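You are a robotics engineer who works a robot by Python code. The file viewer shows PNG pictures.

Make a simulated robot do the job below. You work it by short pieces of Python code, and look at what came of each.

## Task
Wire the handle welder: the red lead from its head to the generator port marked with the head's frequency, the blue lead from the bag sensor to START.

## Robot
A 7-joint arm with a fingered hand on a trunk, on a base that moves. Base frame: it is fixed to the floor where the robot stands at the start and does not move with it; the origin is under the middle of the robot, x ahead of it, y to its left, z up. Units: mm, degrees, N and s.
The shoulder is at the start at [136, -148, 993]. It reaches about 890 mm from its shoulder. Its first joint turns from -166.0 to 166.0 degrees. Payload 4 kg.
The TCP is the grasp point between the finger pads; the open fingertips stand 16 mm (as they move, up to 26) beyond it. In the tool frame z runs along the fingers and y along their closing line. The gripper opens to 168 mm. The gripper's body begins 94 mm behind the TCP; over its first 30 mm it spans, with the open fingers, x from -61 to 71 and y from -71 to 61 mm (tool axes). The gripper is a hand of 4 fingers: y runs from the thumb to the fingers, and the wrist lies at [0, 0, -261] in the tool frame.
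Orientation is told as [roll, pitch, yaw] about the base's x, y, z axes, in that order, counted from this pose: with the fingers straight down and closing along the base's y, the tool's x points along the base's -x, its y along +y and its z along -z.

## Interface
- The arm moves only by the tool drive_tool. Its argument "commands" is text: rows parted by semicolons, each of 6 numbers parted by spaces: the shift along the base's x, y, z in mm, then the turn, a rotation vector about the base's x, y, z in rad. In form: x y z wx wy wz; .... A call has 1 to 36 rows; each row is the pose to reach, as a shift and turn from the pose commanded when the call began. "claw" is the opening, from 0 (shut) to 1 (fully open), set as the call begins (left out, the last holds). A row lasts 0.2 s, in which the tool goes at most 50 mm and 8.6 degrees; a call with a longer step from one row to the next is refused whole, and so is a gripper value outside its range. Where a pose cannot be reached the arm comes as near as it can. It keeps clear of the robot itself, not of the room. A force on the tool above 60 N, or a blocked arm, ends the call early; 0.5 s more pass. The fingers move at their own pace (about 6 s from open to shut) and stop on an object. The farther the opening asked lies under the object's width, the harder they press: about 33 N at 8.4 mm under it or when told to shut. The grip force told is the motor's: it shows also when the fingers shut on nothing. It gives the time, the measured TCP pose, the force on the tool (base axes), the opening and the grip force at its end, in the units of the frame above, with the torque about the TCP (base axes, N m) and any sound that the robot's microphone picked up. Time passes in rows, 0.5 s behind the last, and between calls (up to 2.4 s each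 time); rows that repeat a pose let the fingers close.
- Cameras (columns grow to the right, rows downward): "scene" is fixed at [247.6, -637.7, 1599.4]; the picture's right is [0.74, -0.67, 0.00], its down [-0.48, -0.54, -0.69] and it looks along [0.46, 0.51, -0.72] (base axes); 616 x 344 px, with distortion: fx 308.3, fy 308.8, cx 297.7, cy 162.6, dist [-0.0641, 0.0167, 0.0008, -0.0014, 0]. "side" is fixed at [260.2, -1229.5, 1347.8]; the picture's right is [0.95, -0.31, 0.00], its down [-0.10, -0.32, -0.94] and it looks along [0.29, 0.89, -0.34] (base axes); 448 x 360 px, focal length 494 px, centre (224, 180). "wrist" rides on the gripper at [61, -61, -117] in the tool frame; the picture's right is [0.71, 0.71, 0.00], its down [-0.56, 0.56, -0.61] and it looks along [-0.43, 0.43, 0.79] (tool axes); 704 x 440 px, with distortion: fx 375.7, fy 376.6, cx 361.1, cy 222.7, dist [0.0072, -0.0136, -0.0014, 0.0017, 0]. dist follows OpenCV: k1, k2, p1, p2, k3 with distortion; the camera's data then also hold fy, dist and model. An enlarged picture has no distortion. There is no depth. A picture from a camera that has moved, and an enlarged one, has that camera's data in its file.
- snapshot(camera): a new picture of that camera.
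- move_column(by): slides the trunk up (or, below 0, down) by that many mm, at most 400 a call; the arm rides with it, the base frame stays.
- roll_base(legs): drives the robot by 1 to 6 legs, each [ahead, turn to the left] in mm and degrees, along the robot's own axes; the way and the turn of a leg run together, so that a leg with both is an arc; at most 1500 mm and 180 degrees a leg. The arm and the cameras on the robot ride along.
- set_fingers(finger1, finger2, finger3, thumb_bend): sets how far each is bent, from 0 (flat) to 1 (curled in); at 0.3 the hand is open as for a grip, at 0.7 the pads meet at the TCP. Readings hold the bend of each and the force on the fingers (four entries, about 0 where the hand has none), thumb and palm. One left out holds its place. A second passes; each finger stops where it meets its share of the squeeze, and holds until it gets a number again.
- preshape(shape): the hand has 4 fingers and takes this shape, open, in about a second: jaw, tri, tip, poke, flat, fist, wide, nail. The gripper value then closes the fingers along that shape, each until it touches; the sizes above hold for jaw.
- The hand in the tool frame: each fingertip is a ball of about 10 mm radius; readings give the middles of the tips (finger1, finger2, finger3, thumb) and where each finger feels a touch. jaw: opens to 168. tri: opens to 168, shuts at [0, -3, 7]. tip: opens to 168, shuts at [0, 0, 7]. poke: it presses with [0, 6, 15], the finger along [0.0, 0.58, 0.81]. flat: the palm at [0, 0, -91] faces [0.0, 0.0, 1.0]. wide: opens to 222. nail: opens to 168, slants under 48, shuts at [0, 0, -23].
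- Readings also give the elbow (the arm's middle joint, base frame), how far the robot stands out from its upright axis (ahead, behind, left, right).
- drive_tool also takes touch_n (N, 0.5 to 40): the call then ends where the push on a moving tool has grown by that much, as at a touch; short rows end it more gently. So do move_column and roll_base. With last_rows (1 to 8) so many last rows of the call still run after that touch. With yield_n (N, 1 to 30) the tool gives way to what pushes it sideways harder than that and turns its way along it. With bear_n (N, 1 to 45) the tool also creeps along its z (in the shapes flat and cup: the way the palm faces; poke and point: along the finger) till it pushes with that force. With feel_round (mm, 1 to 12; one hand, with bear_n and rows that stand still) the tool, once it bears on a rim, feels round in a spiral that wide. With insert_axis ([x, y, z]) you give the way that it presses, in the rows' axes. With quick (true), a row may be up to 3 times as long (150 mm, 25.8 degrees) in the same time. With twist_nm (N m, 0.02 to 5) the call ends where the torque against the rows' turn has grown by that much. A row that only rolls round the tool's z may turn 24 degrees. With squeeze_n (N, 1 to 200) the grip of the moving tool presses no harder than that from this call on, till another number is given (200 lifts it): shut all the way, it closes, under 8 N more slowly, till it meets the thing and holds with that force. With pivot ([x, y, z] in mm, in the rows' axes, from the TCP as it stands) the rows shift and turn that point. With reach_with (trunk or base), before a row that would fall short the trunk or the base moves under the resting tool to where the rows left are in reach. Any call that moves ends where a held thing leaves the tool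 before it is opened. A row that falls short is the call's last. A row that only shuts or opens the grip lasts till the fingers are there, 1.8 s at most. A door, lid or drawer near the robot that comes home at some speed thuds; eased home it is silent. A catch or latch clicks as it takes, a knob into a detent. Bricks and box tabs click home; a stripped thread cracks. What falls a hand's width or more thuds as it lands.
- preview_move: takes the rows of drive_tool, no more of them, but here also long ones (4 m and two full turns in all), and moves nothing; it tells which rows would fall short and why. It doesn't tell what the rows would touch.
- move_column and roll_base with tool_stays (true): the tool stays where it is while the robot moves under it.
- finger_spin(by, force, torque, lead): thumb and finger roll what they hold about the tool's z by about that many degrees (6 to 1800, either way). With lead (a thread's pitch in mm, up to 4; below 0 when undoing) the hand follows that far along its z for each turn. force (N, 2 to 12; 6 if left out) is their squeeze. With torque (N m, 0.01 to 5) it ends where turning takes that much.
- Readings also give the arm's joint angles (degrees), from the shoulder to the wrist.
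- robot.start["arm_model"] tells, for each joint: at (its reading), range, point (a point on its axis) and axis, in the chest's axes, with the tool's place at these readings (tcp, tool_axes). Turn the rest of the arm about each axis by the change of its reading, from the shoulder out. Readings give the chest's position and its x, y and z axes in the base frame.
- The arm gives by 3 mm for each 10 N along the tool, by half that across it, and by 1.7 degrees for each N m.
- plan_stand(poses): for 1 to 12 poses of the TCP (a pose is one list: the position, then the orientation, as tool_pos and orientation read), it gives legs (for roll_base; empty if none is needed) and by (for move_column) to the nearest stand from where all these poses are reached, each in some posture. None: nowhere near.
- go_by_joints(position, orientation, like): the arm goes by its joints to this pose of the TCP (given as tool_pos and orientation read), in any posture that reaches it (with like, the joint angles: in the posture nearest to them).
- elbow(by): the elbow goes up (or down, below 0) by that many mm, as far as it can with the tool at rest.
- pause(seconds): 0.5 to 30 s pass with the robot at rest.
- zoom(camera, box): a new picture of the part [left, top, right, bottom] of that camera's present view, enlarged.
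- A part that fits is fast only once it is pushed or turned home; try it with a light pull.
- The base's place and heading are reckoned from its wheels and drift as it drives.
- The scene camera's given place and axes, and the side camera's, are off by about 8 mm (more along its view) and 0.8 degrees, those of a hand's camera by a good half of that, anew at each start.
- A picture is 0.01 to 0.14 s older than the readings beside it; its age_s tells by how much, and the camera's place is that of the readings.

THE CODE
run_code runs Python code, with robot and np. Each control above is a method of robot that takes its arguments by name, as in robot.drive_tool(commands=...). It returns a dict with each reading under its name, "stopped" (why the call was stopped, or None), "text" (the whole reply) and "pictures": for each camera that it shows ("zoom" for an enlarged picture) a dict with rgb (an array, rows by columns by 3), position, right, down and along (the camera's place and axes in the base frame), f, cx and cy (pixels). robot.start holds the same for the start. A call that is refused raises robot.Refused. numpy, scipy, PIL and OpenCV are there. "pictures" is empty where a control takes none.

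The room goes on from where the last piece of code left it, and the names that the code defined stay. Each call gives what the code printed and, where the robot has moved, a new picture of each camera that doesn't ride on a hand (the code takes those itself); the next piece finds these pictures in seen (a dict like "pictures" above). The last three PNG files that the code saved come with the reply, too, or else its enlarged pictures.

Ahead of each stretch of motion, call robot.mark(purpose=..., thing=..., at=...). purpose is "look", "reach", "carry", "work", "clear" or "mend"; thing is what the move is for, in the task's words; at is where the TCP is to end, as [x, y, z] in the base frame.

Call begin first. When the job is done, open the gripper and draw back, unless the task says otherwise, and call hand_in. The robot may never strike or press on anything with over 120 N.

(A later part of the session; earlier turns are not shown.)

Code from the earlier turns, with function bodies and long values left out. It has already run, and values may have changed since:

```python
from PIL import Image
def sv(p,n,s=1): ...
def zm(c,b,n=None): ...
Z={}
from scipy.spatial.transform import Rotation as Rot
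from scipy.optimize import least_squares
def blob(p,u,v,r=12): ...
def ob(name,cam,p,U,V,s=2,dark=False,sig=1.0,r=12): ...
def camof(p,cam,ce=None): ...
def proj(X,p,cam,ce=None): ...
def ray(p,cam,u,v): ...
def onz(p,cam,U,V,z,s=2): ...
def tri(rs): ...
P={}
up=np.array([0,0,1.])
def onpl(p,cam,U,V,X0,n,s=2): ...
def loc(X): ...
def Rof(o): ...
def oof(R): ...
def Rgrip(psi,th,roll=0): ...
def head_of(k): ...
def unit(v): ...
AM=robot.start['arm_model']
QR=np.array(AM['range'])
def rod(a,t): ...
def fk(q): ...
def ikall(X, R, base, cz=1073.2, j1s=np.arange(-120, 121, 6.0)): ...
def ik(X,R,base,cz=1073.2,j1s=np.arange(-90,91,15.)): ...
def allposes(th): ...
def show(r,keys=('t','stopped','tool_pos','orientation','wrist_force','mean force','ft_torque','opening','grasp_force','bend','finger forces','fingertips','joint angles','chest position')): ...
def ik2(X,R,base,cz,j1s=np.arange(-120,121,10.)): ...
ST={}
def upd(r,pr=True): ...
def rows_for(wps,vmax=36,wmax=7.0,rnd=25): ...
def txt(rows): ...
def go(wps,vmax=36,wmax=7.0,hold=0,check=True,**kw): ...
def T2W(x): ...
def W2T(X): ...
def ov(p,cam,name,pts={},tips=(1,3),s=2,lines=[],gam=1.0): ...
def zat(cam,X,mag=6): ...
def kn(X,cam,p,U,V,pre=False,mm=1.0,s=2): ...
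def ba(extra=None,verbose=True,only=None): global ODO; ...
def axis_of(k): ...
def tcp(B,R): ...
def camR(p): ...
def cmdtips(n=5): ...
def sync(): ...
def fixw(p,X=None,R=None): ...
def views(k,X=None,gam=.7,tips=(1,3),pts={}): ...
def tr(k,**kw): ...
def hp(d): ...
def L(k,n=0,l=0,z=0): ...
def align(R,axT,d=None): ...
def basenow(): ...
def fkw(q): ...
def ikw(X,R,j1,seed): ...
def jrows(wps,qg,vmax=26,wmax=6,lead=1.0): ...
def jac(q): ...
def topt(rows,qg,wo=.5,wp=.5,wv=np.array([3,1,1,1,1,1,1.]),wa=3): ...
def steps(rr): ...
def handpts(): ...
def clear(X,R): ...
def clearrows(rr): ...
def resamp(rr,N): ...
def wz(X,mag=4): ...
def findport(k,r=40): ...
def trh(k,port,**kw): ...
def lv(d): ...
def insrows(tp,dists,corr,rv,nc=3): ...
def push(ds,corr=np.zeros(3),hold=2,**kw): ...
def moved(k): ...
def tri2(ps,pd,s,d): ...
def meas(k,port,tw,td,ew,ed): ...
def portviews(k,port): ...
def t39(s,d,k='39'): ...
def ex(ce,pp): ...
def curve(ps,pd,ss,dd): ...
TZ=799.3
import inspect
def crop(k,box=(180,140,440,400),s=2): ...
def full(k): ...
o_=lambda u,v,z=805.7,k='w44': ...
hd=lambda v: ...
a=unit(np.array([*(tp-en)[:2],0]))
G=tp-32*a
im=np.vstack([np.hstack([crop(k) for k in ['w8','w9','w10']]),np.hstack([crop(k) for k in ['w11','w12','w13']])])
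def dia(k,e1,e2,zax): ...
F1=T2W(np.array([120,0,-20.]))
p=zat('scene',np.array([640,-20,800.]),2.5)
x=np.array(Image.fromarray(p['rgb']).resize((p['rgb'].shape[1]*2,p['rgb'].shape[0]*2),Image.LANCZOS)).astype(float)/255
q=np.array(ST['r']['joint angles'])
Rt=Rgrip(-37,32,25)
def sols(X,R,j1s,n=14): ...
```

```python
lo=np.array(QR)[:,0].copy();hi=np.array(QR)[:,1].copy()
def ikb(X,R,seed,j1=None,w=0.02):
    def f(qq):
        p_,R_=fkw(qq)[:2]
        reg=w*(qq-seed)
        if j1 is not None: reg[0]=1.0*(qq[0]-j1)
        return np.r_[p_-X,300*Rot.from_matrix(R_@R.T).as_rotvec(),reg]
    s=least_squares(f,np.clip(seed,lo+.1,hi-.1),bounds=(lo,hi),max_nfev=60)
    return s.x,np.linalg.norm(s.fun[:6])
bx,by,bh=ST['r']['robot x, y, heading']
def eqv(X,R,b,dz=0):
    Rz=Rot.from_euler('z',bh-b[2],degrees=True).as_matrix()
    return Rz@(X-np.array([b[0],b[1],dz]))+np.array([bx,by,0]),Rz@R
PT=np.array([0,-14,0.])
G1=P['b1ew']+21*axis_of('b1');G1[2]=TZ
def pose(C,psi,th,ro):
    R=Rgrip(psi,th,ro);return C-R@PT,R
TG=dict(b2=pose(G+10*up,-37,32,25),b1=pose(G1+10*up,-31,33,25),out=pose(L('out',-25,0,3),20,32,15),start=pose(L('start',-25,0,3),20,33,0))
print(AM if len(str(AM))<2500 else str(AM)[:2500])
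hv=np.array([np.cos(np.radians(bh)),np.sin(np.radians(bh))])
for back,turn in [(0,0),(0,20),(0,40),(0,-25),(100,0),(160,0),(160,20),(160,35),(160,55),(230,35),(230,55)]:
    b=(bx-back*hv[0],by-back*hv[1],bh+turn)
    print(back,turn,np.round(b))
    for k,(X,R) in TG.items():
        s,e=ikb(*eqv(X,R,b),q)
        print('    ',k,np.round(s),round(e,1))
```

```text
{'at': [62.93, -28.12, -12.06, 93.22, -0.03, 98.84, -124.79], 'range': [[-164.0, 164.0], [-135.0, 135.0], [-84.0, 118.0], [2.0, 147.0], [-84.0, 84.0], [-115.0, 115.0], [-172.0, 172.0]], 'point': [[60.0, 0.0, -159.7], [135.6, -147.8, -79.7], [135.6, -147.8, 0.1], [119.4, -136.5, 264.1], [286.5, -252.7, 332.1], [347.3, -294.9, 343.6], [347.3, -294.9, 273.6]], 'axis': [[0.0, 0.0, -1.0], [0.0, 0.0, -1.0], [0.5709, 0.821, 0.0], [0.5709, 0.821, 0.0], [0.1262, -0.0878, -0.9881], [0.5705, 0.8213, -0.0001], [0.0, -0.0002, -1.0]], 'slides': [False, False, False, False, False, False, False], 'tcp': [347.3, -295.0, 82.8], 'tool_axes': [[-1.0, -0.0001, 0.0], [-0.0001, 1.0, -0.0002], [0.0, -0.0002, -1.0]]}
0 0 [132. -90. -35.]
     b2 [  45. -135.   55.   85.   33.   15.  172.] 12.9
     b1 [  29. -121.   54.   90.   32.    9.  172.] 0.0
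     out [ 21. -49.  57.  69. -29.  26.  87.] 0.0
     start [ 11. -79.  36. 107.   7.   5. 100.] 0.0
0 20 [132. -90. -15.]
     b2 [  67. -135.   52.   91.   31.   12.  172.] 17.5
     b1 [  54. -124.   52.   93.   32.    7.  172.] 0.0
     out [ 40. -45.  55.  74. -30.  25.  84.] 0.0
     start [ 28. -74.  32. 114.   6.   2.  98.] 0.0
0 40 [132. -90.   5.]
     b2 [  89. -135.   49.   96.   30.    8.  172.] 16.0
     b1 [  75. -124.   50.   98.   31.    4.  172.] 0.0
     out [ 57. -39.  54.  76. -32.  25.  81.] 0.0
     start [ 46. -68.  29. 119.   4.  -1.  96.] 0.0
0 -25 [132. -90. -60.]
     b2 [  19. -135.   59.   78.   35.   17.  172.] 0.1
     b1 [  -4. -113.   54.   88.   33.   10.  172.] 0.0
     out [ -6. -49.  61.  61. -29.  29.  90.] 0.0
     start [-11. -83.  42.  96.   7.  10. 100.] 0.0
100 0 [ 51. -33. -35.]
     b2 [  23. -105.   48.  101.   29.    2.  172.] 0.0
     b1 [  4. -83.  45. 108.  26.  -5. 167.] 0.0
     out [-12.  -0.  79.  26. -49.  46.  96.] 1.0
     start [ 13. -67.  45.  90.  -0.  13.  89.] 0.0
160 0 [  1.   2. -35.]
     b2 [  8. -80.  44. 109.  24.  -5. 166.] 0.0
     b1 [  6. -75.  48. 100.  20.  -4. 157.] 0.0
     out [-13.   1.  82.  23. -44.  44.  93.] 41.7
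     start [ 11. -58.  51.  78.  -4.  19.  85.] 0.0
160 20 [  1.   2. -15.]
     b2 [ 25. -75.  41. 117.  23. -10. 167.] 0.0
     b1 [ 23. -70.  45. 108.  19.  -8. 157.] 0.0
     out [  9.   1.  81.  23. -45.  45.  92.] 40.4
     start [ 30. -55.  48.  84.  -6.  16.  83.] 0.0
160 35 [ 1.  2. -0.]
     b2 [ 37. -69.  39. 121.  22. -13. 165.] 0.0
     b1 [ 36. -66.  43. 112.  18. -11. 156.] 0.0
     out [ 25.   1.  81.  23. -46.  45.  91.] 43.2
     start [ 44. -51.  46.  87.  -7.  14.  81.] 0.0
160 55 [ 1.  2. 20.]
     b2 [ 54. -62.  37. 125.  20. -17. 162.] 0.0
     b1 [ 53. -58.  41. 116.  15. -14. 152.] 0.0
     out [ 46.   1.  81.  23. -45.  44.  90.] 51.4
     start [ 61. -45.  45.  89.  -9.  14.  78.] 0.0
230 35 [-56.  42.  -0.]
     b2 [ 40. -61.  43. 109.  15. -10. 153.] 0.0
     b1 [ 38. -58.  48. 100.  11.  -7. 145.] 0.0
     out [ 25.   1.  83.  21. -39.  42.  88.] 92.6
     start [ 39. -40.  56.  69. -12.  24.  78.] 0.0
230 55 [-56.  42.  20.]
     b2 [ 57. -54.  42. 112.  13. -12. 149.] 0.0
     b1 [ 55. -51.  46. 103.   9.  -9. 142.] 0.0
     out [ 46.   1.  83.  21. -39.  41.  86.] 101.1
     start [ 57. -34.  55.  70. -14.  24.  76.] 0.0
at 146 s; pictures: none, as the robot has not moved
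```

```python
sync()
Cn=T2W(np.array([0,5.3,7.]));Cn[2]=TZ;print(Cn)
for psi,bk in ((-37,0),(-26,0),(-20,15),(-12,15),(-5,25)):
    C2=Cn-bk*a
    Rd=Rot.from_euler('z',psi+37.4,degrees=True).as_matrix()@ST['R']
    Xd=C2-Rd@[0,5.3,7.];Xd[2]=ST['X'][2]
    X3,R3=pose(C2+30*up,psi,32,25);X4=X3-20*up
    rr=rows_for([(Xd,Rd),(Xd+8*up,Rd),(X3,R3),(X4,R3)] if bk or psi>-37 else [(Xd+8*up,Rd),(X3,R3),(X4,R3)],vmax=10,wmax=5,rnd=3)
    pv=robot.preview_move(commands=txt(rr))
    print(psi,bk,len(rr),'gen',round(clear(Xd,Rd)['gen'],1),pv['text'][:400].replace('\n',' | '))
    print('   ',np.round(ikb(X4,R3,q)[0]))
```

```text
[654.44  46.64 799.3 ]
-37 0 10 gen 42.5 would fall short: row 7, 8, 9, 10 (row 7: joint 2, 7 at its end (1 is at the shoulder); short by 4.0 mm and 3.0 degrees; another posture of the arm reaches the last pose; with reach_with the robot looks for a place from which the rows are in reach) | fingertips at the last pose, as now bent (base frame): [[705.0, -51.0, 877.0], [641.0, 23.0, 790.0], [626.0, 22.0, 855.0], [655.0, 42.0, 802.0]]
    [  45. -135.   54.   86.   33.   14.  172.]
-26 0 12 gen 29.4 every row is in reach | fingertips at the last pose, as now bent (base frame): [[723.0, -39.0, 877.0], [646.0, 21.0, 790.0], [632.0, 17.0, 855.0], [656.0, 42.0, 802.0]]
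    [  33. -124.   46.  105.   28.   -0.  172.]
-20 15 14 gen 31.4 every row is in reach | fingertips at the last pose, as now bent (base frame): [[719.0, -22.0, 877.0], [637.0, 29.0, 790.0], [623.0, 24.0, 855.0], [644.0, 51.0, 802.0]]
    [  23. -116.   41.  116.   27.   -7.  172.]
-12 15 15 gen 24.5 every row is in reach | fingertips at the last pose, as now bent (base frame): [[729.0, -11.0, 877.0], [640.0, 29.0, 790.0], [627.0, 21.0, 855.0], [645.0, 52.0, 802.0]]
    [  7. -99.  35. 130.  22. -19. 167.]
-5 25 17 gen 25.1 every row is in reach | fingertips at the last pose, as now bent (base frame): [[729.0, 6.0, 877.0], [636.0, 35.0, 790.0], [624.0, 26.0, 855.0], [637.0, 58.0, 802.0]]
    [  9. -97.  34. 131.  16. -22. 156.]
at 146 s; pictures: scene, side
```

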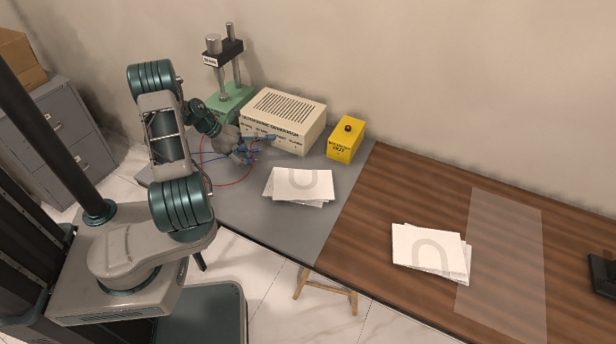

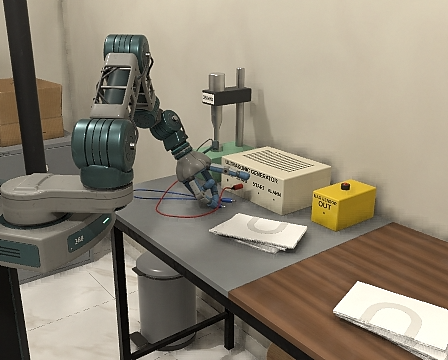

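```python
C2=Cn-22*a
Rd=Rot.from_euler('z',27,degrees=True).as_matrix()@ST['R']
Xd=C2-Rd@[0,5.3,7.];Xd[2]=ST['X'][2]+0.4
robot.mark(purpose="mend",thing="blue lead plug",at=[float(v) for v in Xd])
r=go([(Xd,Rd)],vmax=4,wmax=4,squeeze_n=6)
sync();print(ST['X'])
views('54',X=C2+np.array([0,0,8]))
```

```text
t: 147.8 | tool_pos: [633.7, 64.5, 818.6] | orientation: [-1.2, 35.1, 169.5] | wrist_force: [1.7, -0.3, 2.3] | ft_torque: [-0.03, -0.02, -0.02] | opening: 113.8 | grasp_force: 2.5 | bend: [0.0, 0.66, 1.0, 0.71] | finger forces: [0.0, 3.5, 0.1, 0.0, 2.2, 0.0] | fingertips: [[126.8, 0.0, -15.6], [0.4, 17.0, 6.4], [24.0, 0.2, -52.6], [0.0, -7.9, 5.6]] | touch: [-, [-3.0, 12.3, 12.4], -, [-2.5, -1.1, 9.6]] | joint angles: [-8.2, -96.1, 35.5, 120.2, 35.0, 12.9, 157.5] | joints allow a turn about the tool's z of: [20.0, -330.0] | robot x, y, heading: [132.4, -90.2, -35.1] | chest position: [132.5, -93.9, 1073.8] | stops so far: 1
[633.93  65.64 817.66]
at 148 s; pictures: scene, side, a.png, b.png, c.png
```

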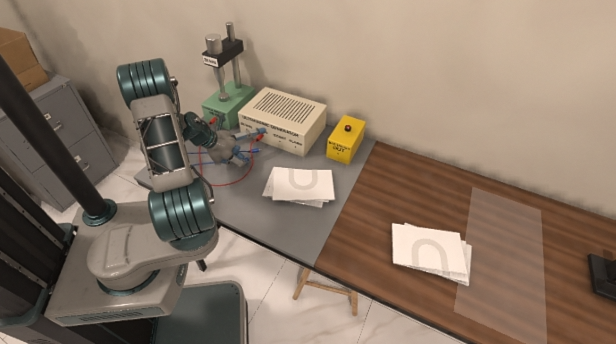

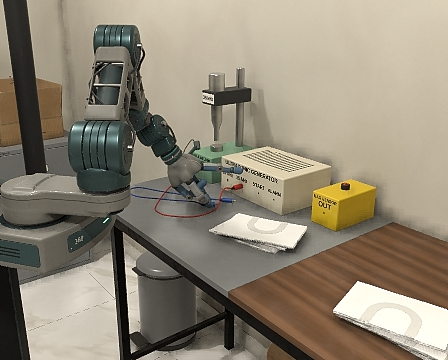

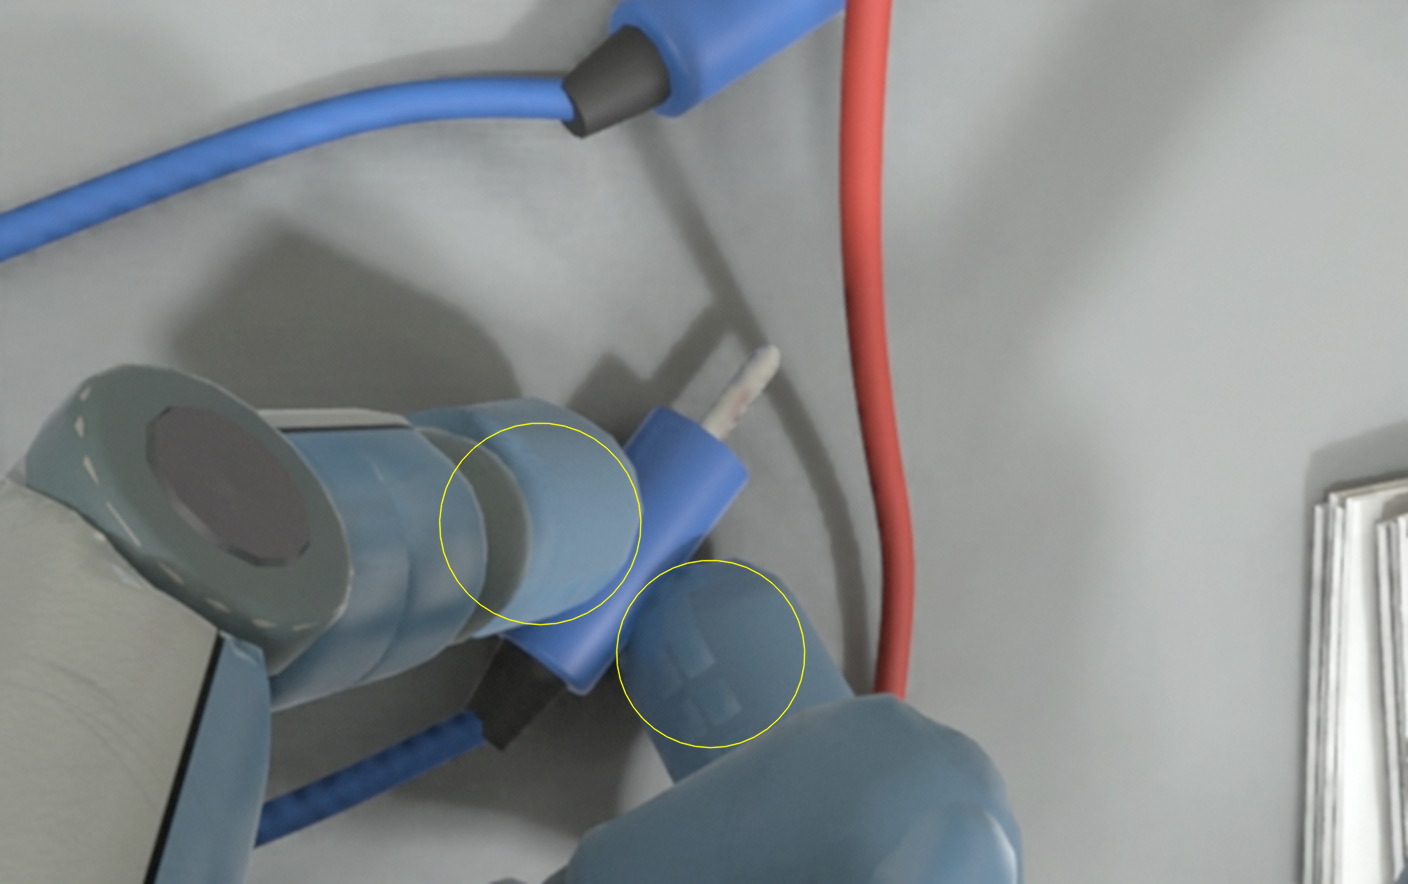

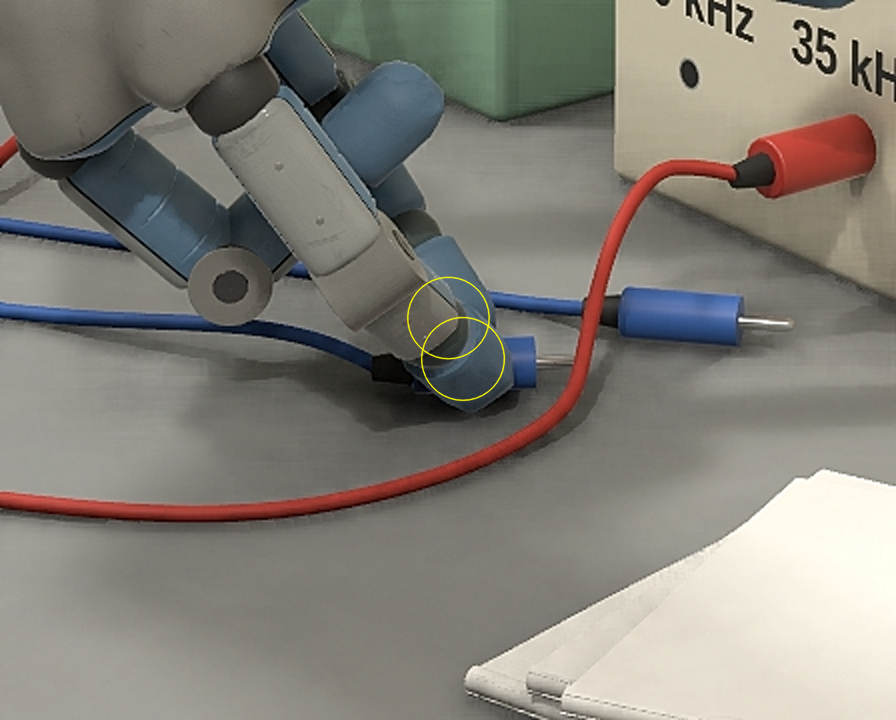

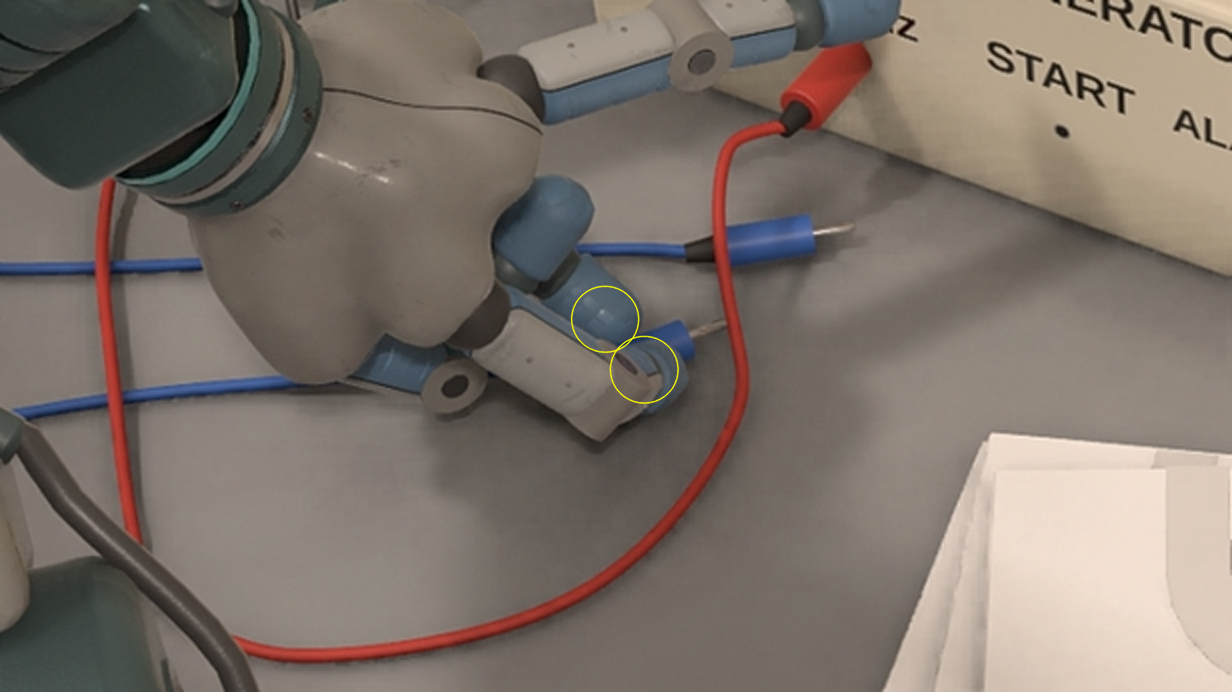

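```python
tp=o_(770,352,806.3,'w54');en=o_(488,728,806.3,'w54')
a=unit(np.array([*(tp-en)[:2],0]));t=np.cross(up,a);print(tp,en,hd(a),np.linalg.norm(tp-en))
G=tp-32*a;G[2]=TZ
X3,R3=pose(G+33*up-3*a,hd(a),32,25)
robot.mark(purpose="mend",thing="blue lead plug",at=[float(v) for v in X3-23*up])
r=robot.set_fingers(finger2=0.65,thumb_bend=0.60);upd(r)
sync()
Rm=Rgrip(hd(a),34,5)
r=go([(ST['X']+8*up,Rm),(X3,R3)],vmax=8,wmax=5,squeeze_n=200)
r=robot.set_fingers(finger2=0.775);upd(r)
sync();print(ST['X'])
for i in range(4):
    B=T2W(np.array(r['fingertips'][i]));print(i,np.round([(B-G)@a,(B-G)@t,B[2]-TZ],1))
views('55',X=G+np.array([0,0,15]))
```

```text
[667.58  54.84 806.3 ] [617.47  64.97 806.3 ] -11.436869305176295 51.132852843424594
t: 149.1 | tool_pos: [634.7, 66.1, 818.2] | orientation: [-1.3, 34.9, 169.6] | wrist_force: [0.7, 0.3, 2.4] | mean force: [0.4, 0.4, 2.22] | ft_torque: [-0.05, 0.01, -0.02] | opening: 114.1 | grasp_force: 1.2 | bend: [0.0, 0.65, 1.0, 0.67] | finger forces: [0.0, 2.6, 0.0, 0.0, 0.0, 0.0] | fingertips: [[126.8, 0.0, -15.6], [0.2, 18.2, 6.4], [24.0, 0.2, -52.6], [0.5, -14.1, 5.9]] | touch: [-, [-6.2, 20.4, 17.4], -, -] | joint angles: [-8.2, -96.1, 35.5, 120.1, 34.9, 12.9, 157.6] | robot x, y, heading: [132.4, -90.2, -35.1] | chest position: [132.5, -93.6, 1073.8] | stops so far: 1
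t: 151.1 | tool_pos: [630.6, 49.2, 826.4] | orientation: [-28.8, 28.6, 153.8] | wrist_force: [0.9, 0.3, 0.6] | ft_torque: [0.01, -0.02, -0.03] | opening: 117.0 | grasp_force: 0.0 | bend: [0.0, 0.65, 1.0, 0.6] | finger forces: [0.0, 0.0, 0.0, 0.0, 0.1, 0.0] | fingertips: [[126.8, 0.0, -15.6], [0.1, 19.2, 7.4], [24.0, 0.2, -52.6], [-0.1, -31.1, 7.3]] | joint angles: [8.1, -101.2, 29.8, 131.7, 22.3, -14.6, 165.8] | joints allow a turn about the tool's z of: [10.0, -340.0] | robot x, y, heading: [132.4, -90.2, -35.1] | chest position: [132.7, -93.7, 1073.8] | stops so far: 1
t: 152.0 | tool_pos: [630.5, 49.1, 826.4] | orientation: [-28.7, 28.6, 153.8] | wrist_force: [-0.6, -0.4, 0.0] | mean force: [-0.07, -0.09, -0.04] | ft_torque: [0.02, 0.0, -0.01] | opening: 117.0 | grasp_force: 0.0 | bend: [0.0, 0.77, 1.0, 0.6] | finger forces: [0.0, 0.0, 0.1, 0.0, 0.0, 0.0] | fingertips: [[126.8, 0.0, -15.6], [-0.7, -2.7, -3.7], [24.0, 0.2, -52.6], [-0.1, -31.1, 7.3]] | joint angles: [8.1, -101.1, 29.8, 131.7, 22.3, -14.5, 165.8] | robot x, y, heading: [132.4, -90.2, -35.1] | chest position: [132.6, -93.7, 1073.8] | stops so far: 1
[630.85  49.49 826.92]
0 [ 96.5 -46.5 100.3]
1 [ -5.5 -11.2  31.3]
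2 [-10.4 -36.9  79.5]
3 [ 0.9 18.3 35.1]
at 152 s; pictures: scene, side, a.png, b.png, c.png
```

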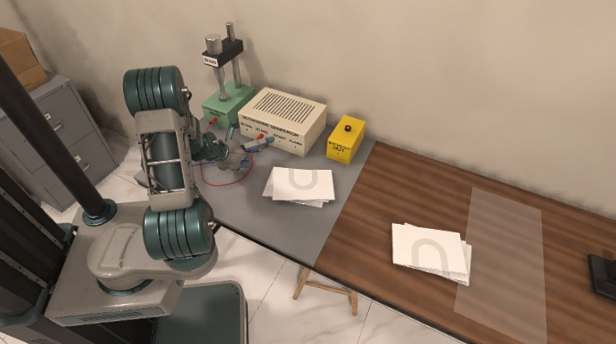

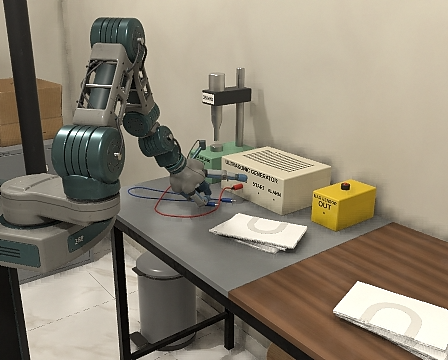

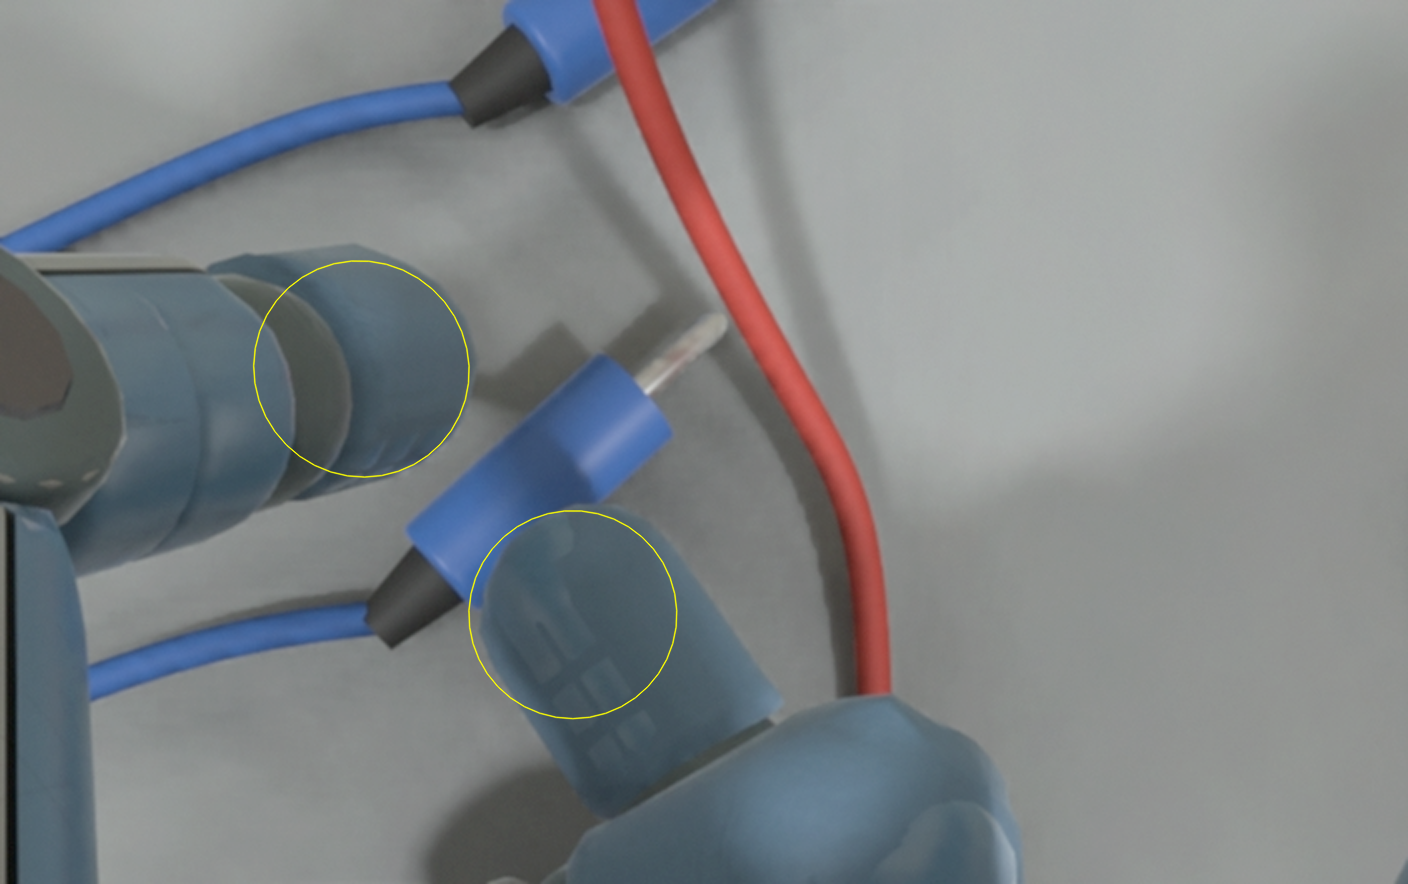

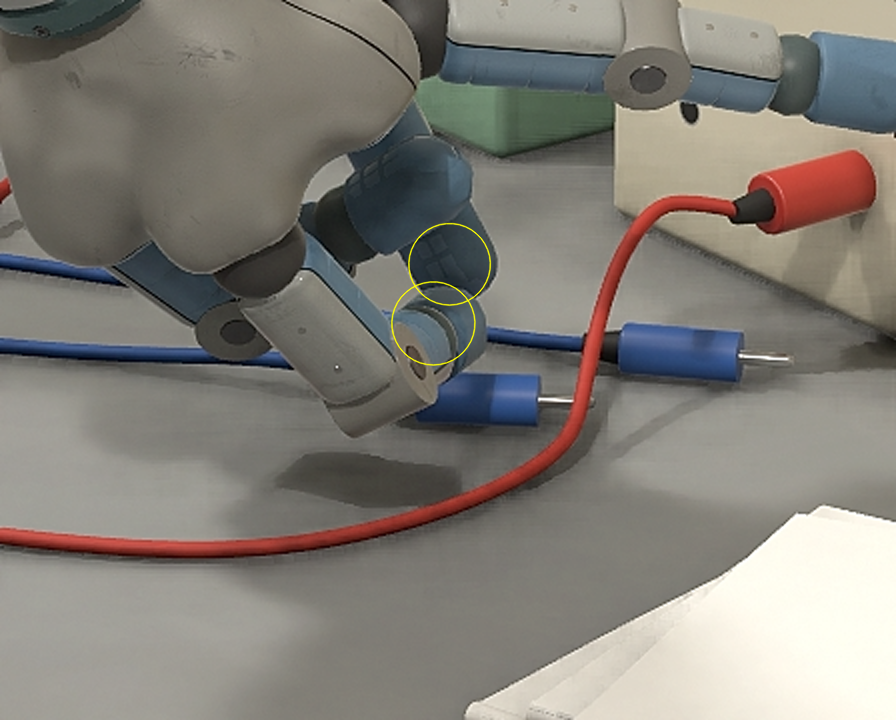

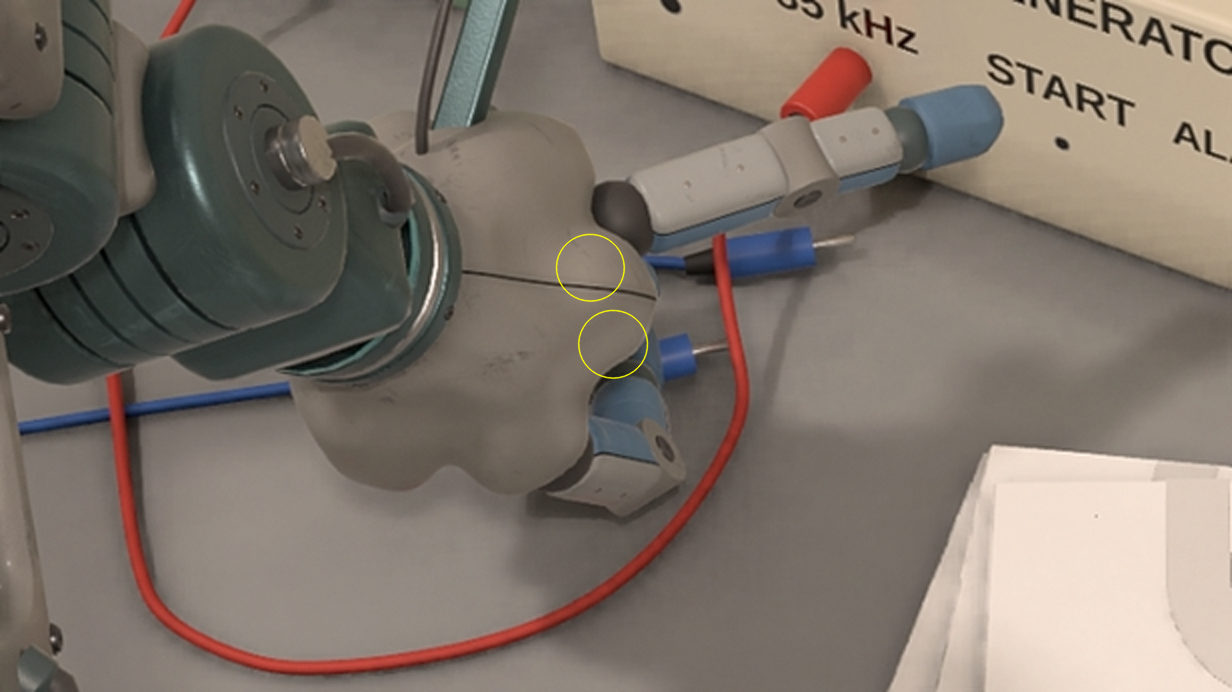

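```python
K=tr('55',d=(413,360),s=(664,448));print(K)
K=K[0] if isinstance(K,tuple) else K
print('hub face tool',W2T(K),K[2]-TZ)
k3=tr('54',d=(230,286),s=(454,387));k3=k3[0] if isinstance(k3,tuple) else k3
print('f3 hub face',np.array(Z['w54']['R']).T@(k3-np.array(Z['w54']['X'])))
k2=tr('54',d=(404,242),s=(627,365));k2=k2[0] if isinstance(k2,tuple) else k2
print('f2 hub face at .66',np.array(Z['w54']['R']).T@(k2-np.array(Z['w54']['X'])))
k1=tr('55',d=(647,79),s=(812,197));k1=k1[0] if isinstance(k1,tuple) else k1
print('f1 hub face',W2T(k1))
tp5=o_(718,322,806.3,'w55');en5=o_(378,630,806.3,'w55');print(tp5,en5,hd(tp5-en5),tp,en)
```

```text
[607.78  -5.38 845.22] [0.11, 0.11] tool [ 11.86  45.21 -41.14] loc [-169.33  -43.99    6.45]
[607.78  -5.38 845.22]
hub face tool [ 11.86  45.21 -41.14] 45.91520328739739
[580.88  62.69 832.26] [0.24, 0.24] tool [-41.92  -4.94 -30.29] loc [-171.33   29.17   -6.51]
f3 hub face [-33.84  11.69 -41.88]
[610.64  13.07 858.23] [0.24, 0.24] tool [ 13.19  22.82 -44.95] loc [-160.33  -27.64   19.46]
f2 hub face at .66 [ 12.43  55.07 -42.01]
[663.23 -10.41 909.81] [0.65, 0.65] tool [ 88.4   12.41 -59.47] loc [-118.95  -67.68   71.04]
f1 hub face [ 88.4   12.41 -59.47]
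[666.89  49.91 806.3 ] [618.89  69.58 806.3 ] -22.284138449160444 [667.58  54.84 806.3 ] [617.47  64.97 806.3 ]
at 152 s; pictures: none, as the robot has not moved
```

```python
tp,en=tp5,en5
a=unit(np.array([*(tp-en)[:2],0]));t=np.cross(up,a)
G=tp-31*a;G[2]=TZ
F2=np.array([0,-4.6,-5.6]);TB=np.array([0,-29.6,6.9])
def Rasym(ahead,th,dl=0.25):
    e=TB-F2
    def f(x):
        R=Rgrip(x[0],th,x[1]);w=R@e
        return [w@ahead,w[2]-dl]
    s=least_squares(f,[hd(ahead)+13,23]).x
    return Rgrip(s[0],th,s[1]),s
Rg,s=Rasym(a,35);print(s,'axis in tool',Rg.T@a)
TT=799.8
def Xasym(G,Rg,h,lat=17.0):
    return np.array([G[0],G[1],TT])+h*up-lat*t-Rg@F2
r=robot.set_fingers(finger2=0.787,thumb_bend=0.57);upd(r)
sync()
X1=Xasym(G,Rg,24);X2=Xasym(G,Rg,12.5)
r=go([(X1,Rg),(X2,Rg)],vmax=6,wmax=3,squeeze_n=7)
sync()
for i in (1,3):
    B=np.array(r['tool_pos'])+ST['R']@np.array(r['fingertips'][i]);print(i,np.round([(B-G)@a,(B-G)@t,B[2]-TT],1))
views('56',X=G+np.array([0,0,15]))
```

```text
[-7.42 22.8 ] axis in tool [0.85 0.24 0.47]
t: 152.9 | tool_pos: [630.5, 49.1, 826.4] | orientation: [-28.7, 28.6, 153.8] | wrist_force: [-0.3, -0.8, 0.2] | mean force: [0.32, -0.18, 0.12] | ft_torque: [0.0, 0.0, -0.01] | opening: 119.3 | grasp_force: 0.1 | bend: [0.0, 0.78, 1.0, 0.56] | finger forces: [0.0, 0.0, 0.0, 0.0, 0.1, 0.0] | fingertips: [[126.8, 0.0, -15.6], [-0.2, -4.4, -5.9], [24.0, 0.2, -52.6], [-0.5, -38.4, 6.8]] | joint angles: [8.1, -101.1, 29.8, 131.7, 22.3, -14.5, 165.8] | robot x, y, heading: [132.4, -90.2, -35.1] | chest position: [132.6, -93.7, 1073.8] | stops so far: 1
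t: 154.5 | tool_pos: [633.5, 42.1, 806.3] | orientation: [-27.3, 32.0, 157.4] | wrist_force: [-0.6, -0.6, 0.1] | ft_torque: [0.0, 0.0, -0.03] | opening: 119.3 | grasp_force: 0.1 | bend: [0.0, 0.78, 1.0, 0.56] | finger forces: [0.0, 0.0, 0.0, 0.0, 0.0, 0.1] | fingertips: [[126.8, 0.0, -15.6], [-0.2, -4.4, -5.9], [24.0, 0.2, -52.6], [-0.5, -38.4, 6.8]] | joint angles: [8.3, -101.7, 35.2, 131.8, 24.8, -20.2, 164.5] | joints allow a turn about the tool's z of: [10.0, -340.0] | robot x, y, heading: [132.4, -90.2, -35.1] | chest position: [132.5, -93.8, 1073.8] | stops so far: 1
1 [ -0.9 -18.7  12.6]
3 [-3.3 17.4 16. ]
at 155 s; pictures: scene, side, a.png, b.png, c.png
```

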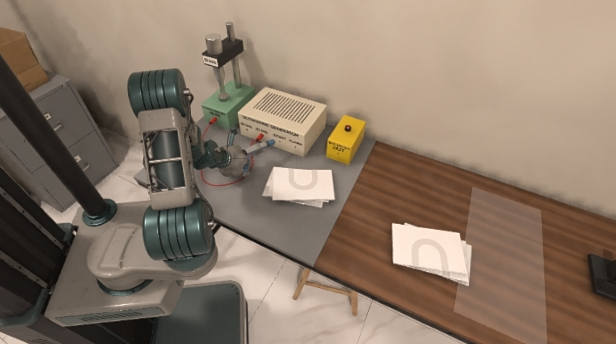

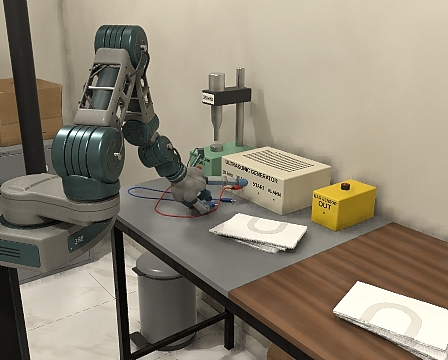

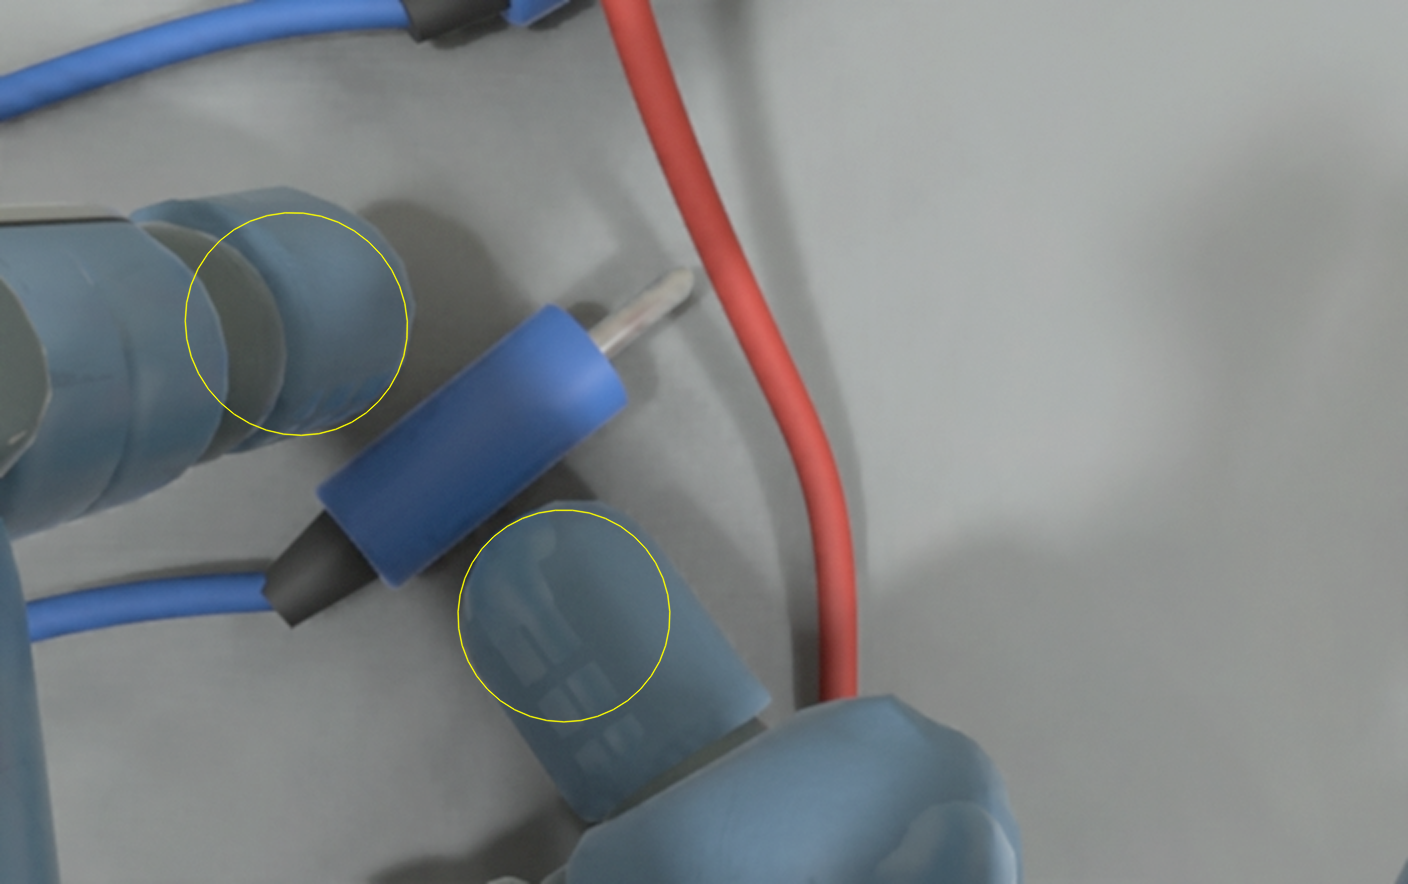

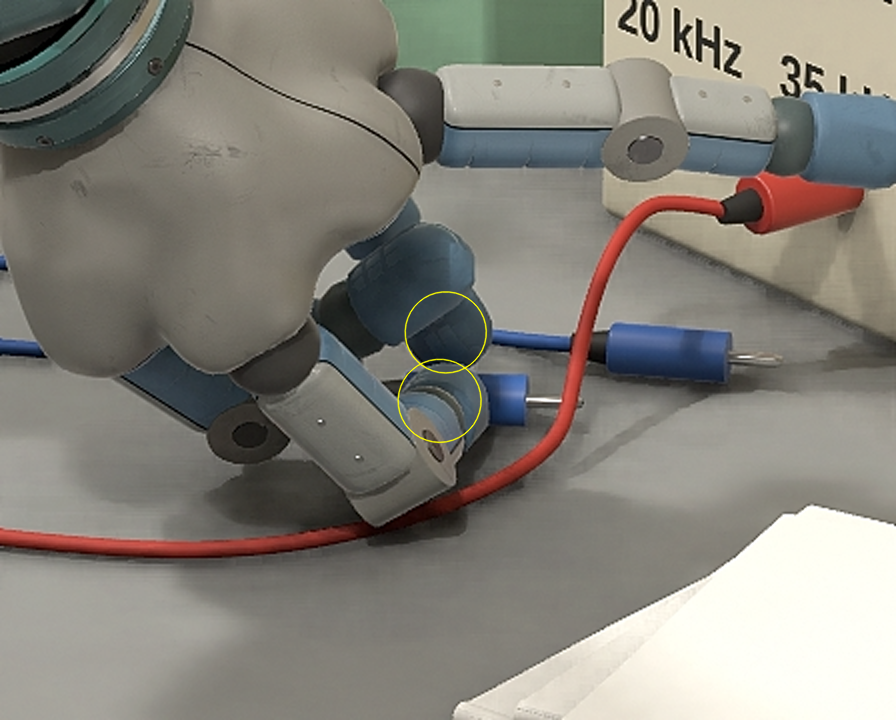

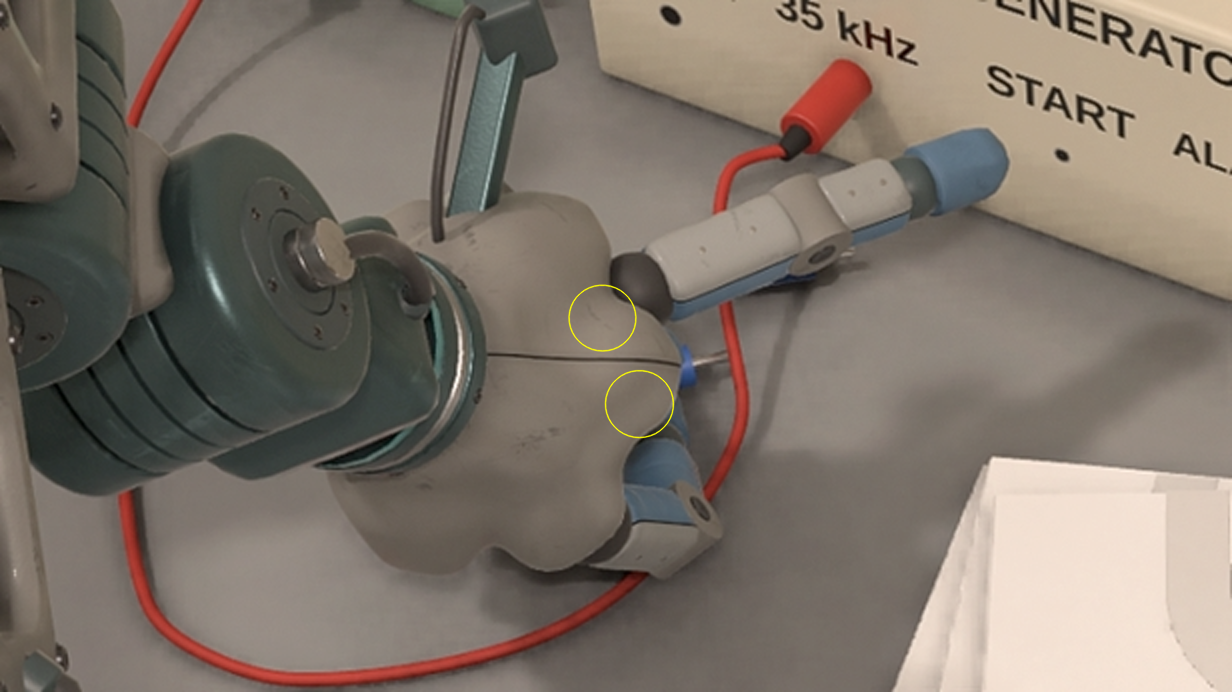

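```python
rows=[np.r_[min(1,i/3)*(1.8*t+0.8*a)-0.5*i*up,0,0,0] for i in range(1,11)]
r=robot.drive_tool(commands=txt(rows),touch_n=2.5);upd(r)
sync();print(ST['X'])
for i in (1,3):
    B=np.array(r['tool_pos'])+ST['R']@np.array(r['fingertips'][i]);print(i,np.round([(B-G)@a,(B-G)@t,B[2]-TT],1))
```

```text
t: 157.1 | tool_pos: [635.1, 44.1, 804.5] | orientation: [-27.3, 32.0, 157.4] | wrist_force: [0.2, 0.0, 2.1] | ft_torque: [0.02, 0.02, -0.04] | opening: 119.3 | grasp_force: 0.3 | bend: [0.0, 0.78, 1.0, 0.56] | finger forces: [0.0, 1.7, 0.0, 0.1, 0.0, 0.0] | fingertips: [[126.8, 0.0, -15.6], [-0.4, -6.0, -6.0], [24.0, 0.2, -52.6], [-0.5, -38.4, 6.8]] | touch: [-, [-5.7, -0.8, 0.7], -, -] | joint angles: [8.0, -101.5, 36.0, 131.2, 24.8, -20.4, 164.6] | joints allow a turn about the tool's z of: [10.0, -340.0] | robot x, y, heading: [132.4, -90.2, -35.1] | chest position: [132.5, -93.7, 1073.8] | stops so far: 1 | stopped in row 10: the force on the tool changed by as much as was asked; the commanded pose now lies on the row's line, as far along as the tool got
[636.06  44.4  803.  ]
1 [ -0.8 -14.8  11.3]
3 [-2.6 19.8 14.2]
at 157 s; pictures: scene, side
```

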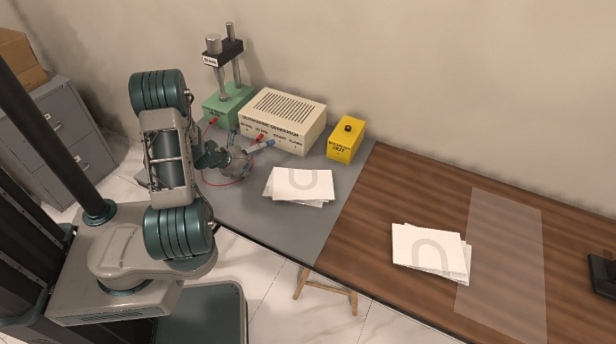

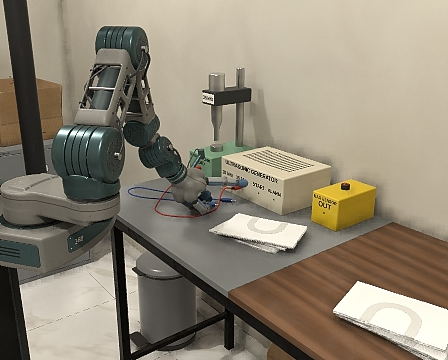

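```python
r=robot.set_fingers(thumb_bend=0.65);upd(r)
r=robot.pause(seconds=1.3);upd(r)
sync();print(ST['X'])
for i in (1,3):
    B=np.array(r['tool_pos'])+ST['R']@np.array(r['fingertips'][i]);print(i,np.round([(B-G)@a,(B-G)@t,B[2]-TT],1))
views('57',X=G+np.array([0,0,15]))
```

```text
t: 158.3 | tool_pos: [635.6, 45.3, 805.1] | orientation: [-27.7, 32.1, 157.3] | wrist_force: [0.4, 0.8, 5.6] | mean force: [-0.66, 0.13, 2.48] | ft_torque: [0.16, -0.06, 0.05] | opening: 117.9 | grasp_force: 2.4 | bend: [0.0, 0.78, 1.0, 0.62] | finger forces: [0.0, 0.6, 0.0, 0.1, 4.5, 0.0] | fingertips: [[126.8, 0.0, -15.6], [-0.2, -4.7, -5.5], [24.0, 0.2, -52.6], [0.4, -32.2, 9.1]] | touch: [-, [-4.8, 0.2, 1.9], -, [-6.3, -34.4, 20.6]] | joint angles: [8.0, -101.5, 35.9, 131.2, 24.8, -20.5, 164.6] | robot x, y, heading: [132.4, -90.2, -35.1] | chest position: [132.2, -93.8, 1073.8] | stops so far: 1
t: 159.6 | tool_pos: [636.6, 47.0, 803.6] | orientation: [-27.7, 32.1, 157.2] | wrist_force: [0.8, 2.4, 4.8] | mean force: [0.3, 1.69, 5.11] | ft_torque: [0.16, -0.03, 0.01] | opening: 117.2 | grasp_force: 3.3 | bend: [0.0, 0.77, 1.0, 0.62] | finger forces: [0.1, 1.3, 0.1, 0.0, 4.6, 0.0] | fingertips: [[126.8, 0.0, -15.6], [-0.2, -4.7, -5.5], [24.0, 0.2, -52.6], [0.7, -30.5, 9.1]] | touch: [-, [-4.0, -1.3, 2.9], -, [-5.3, -30.2, 18.2]] | joint angles: [8.0, -101.6, 35.9, 131.1, 24.8, -20.6, 164.8] | robot x, y, heading: [132.4, -90.2, -35.1] | chest position: [132.3, -93.7, 1073.8] | stops so far: 1
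[635.92  44.26 802.59]
1 [  0.2 -12.5   9.7]
3 [ 1.7 17.1  9.4]
at 160 s; pictures: scene, side, a.png, b.png, c.png
```

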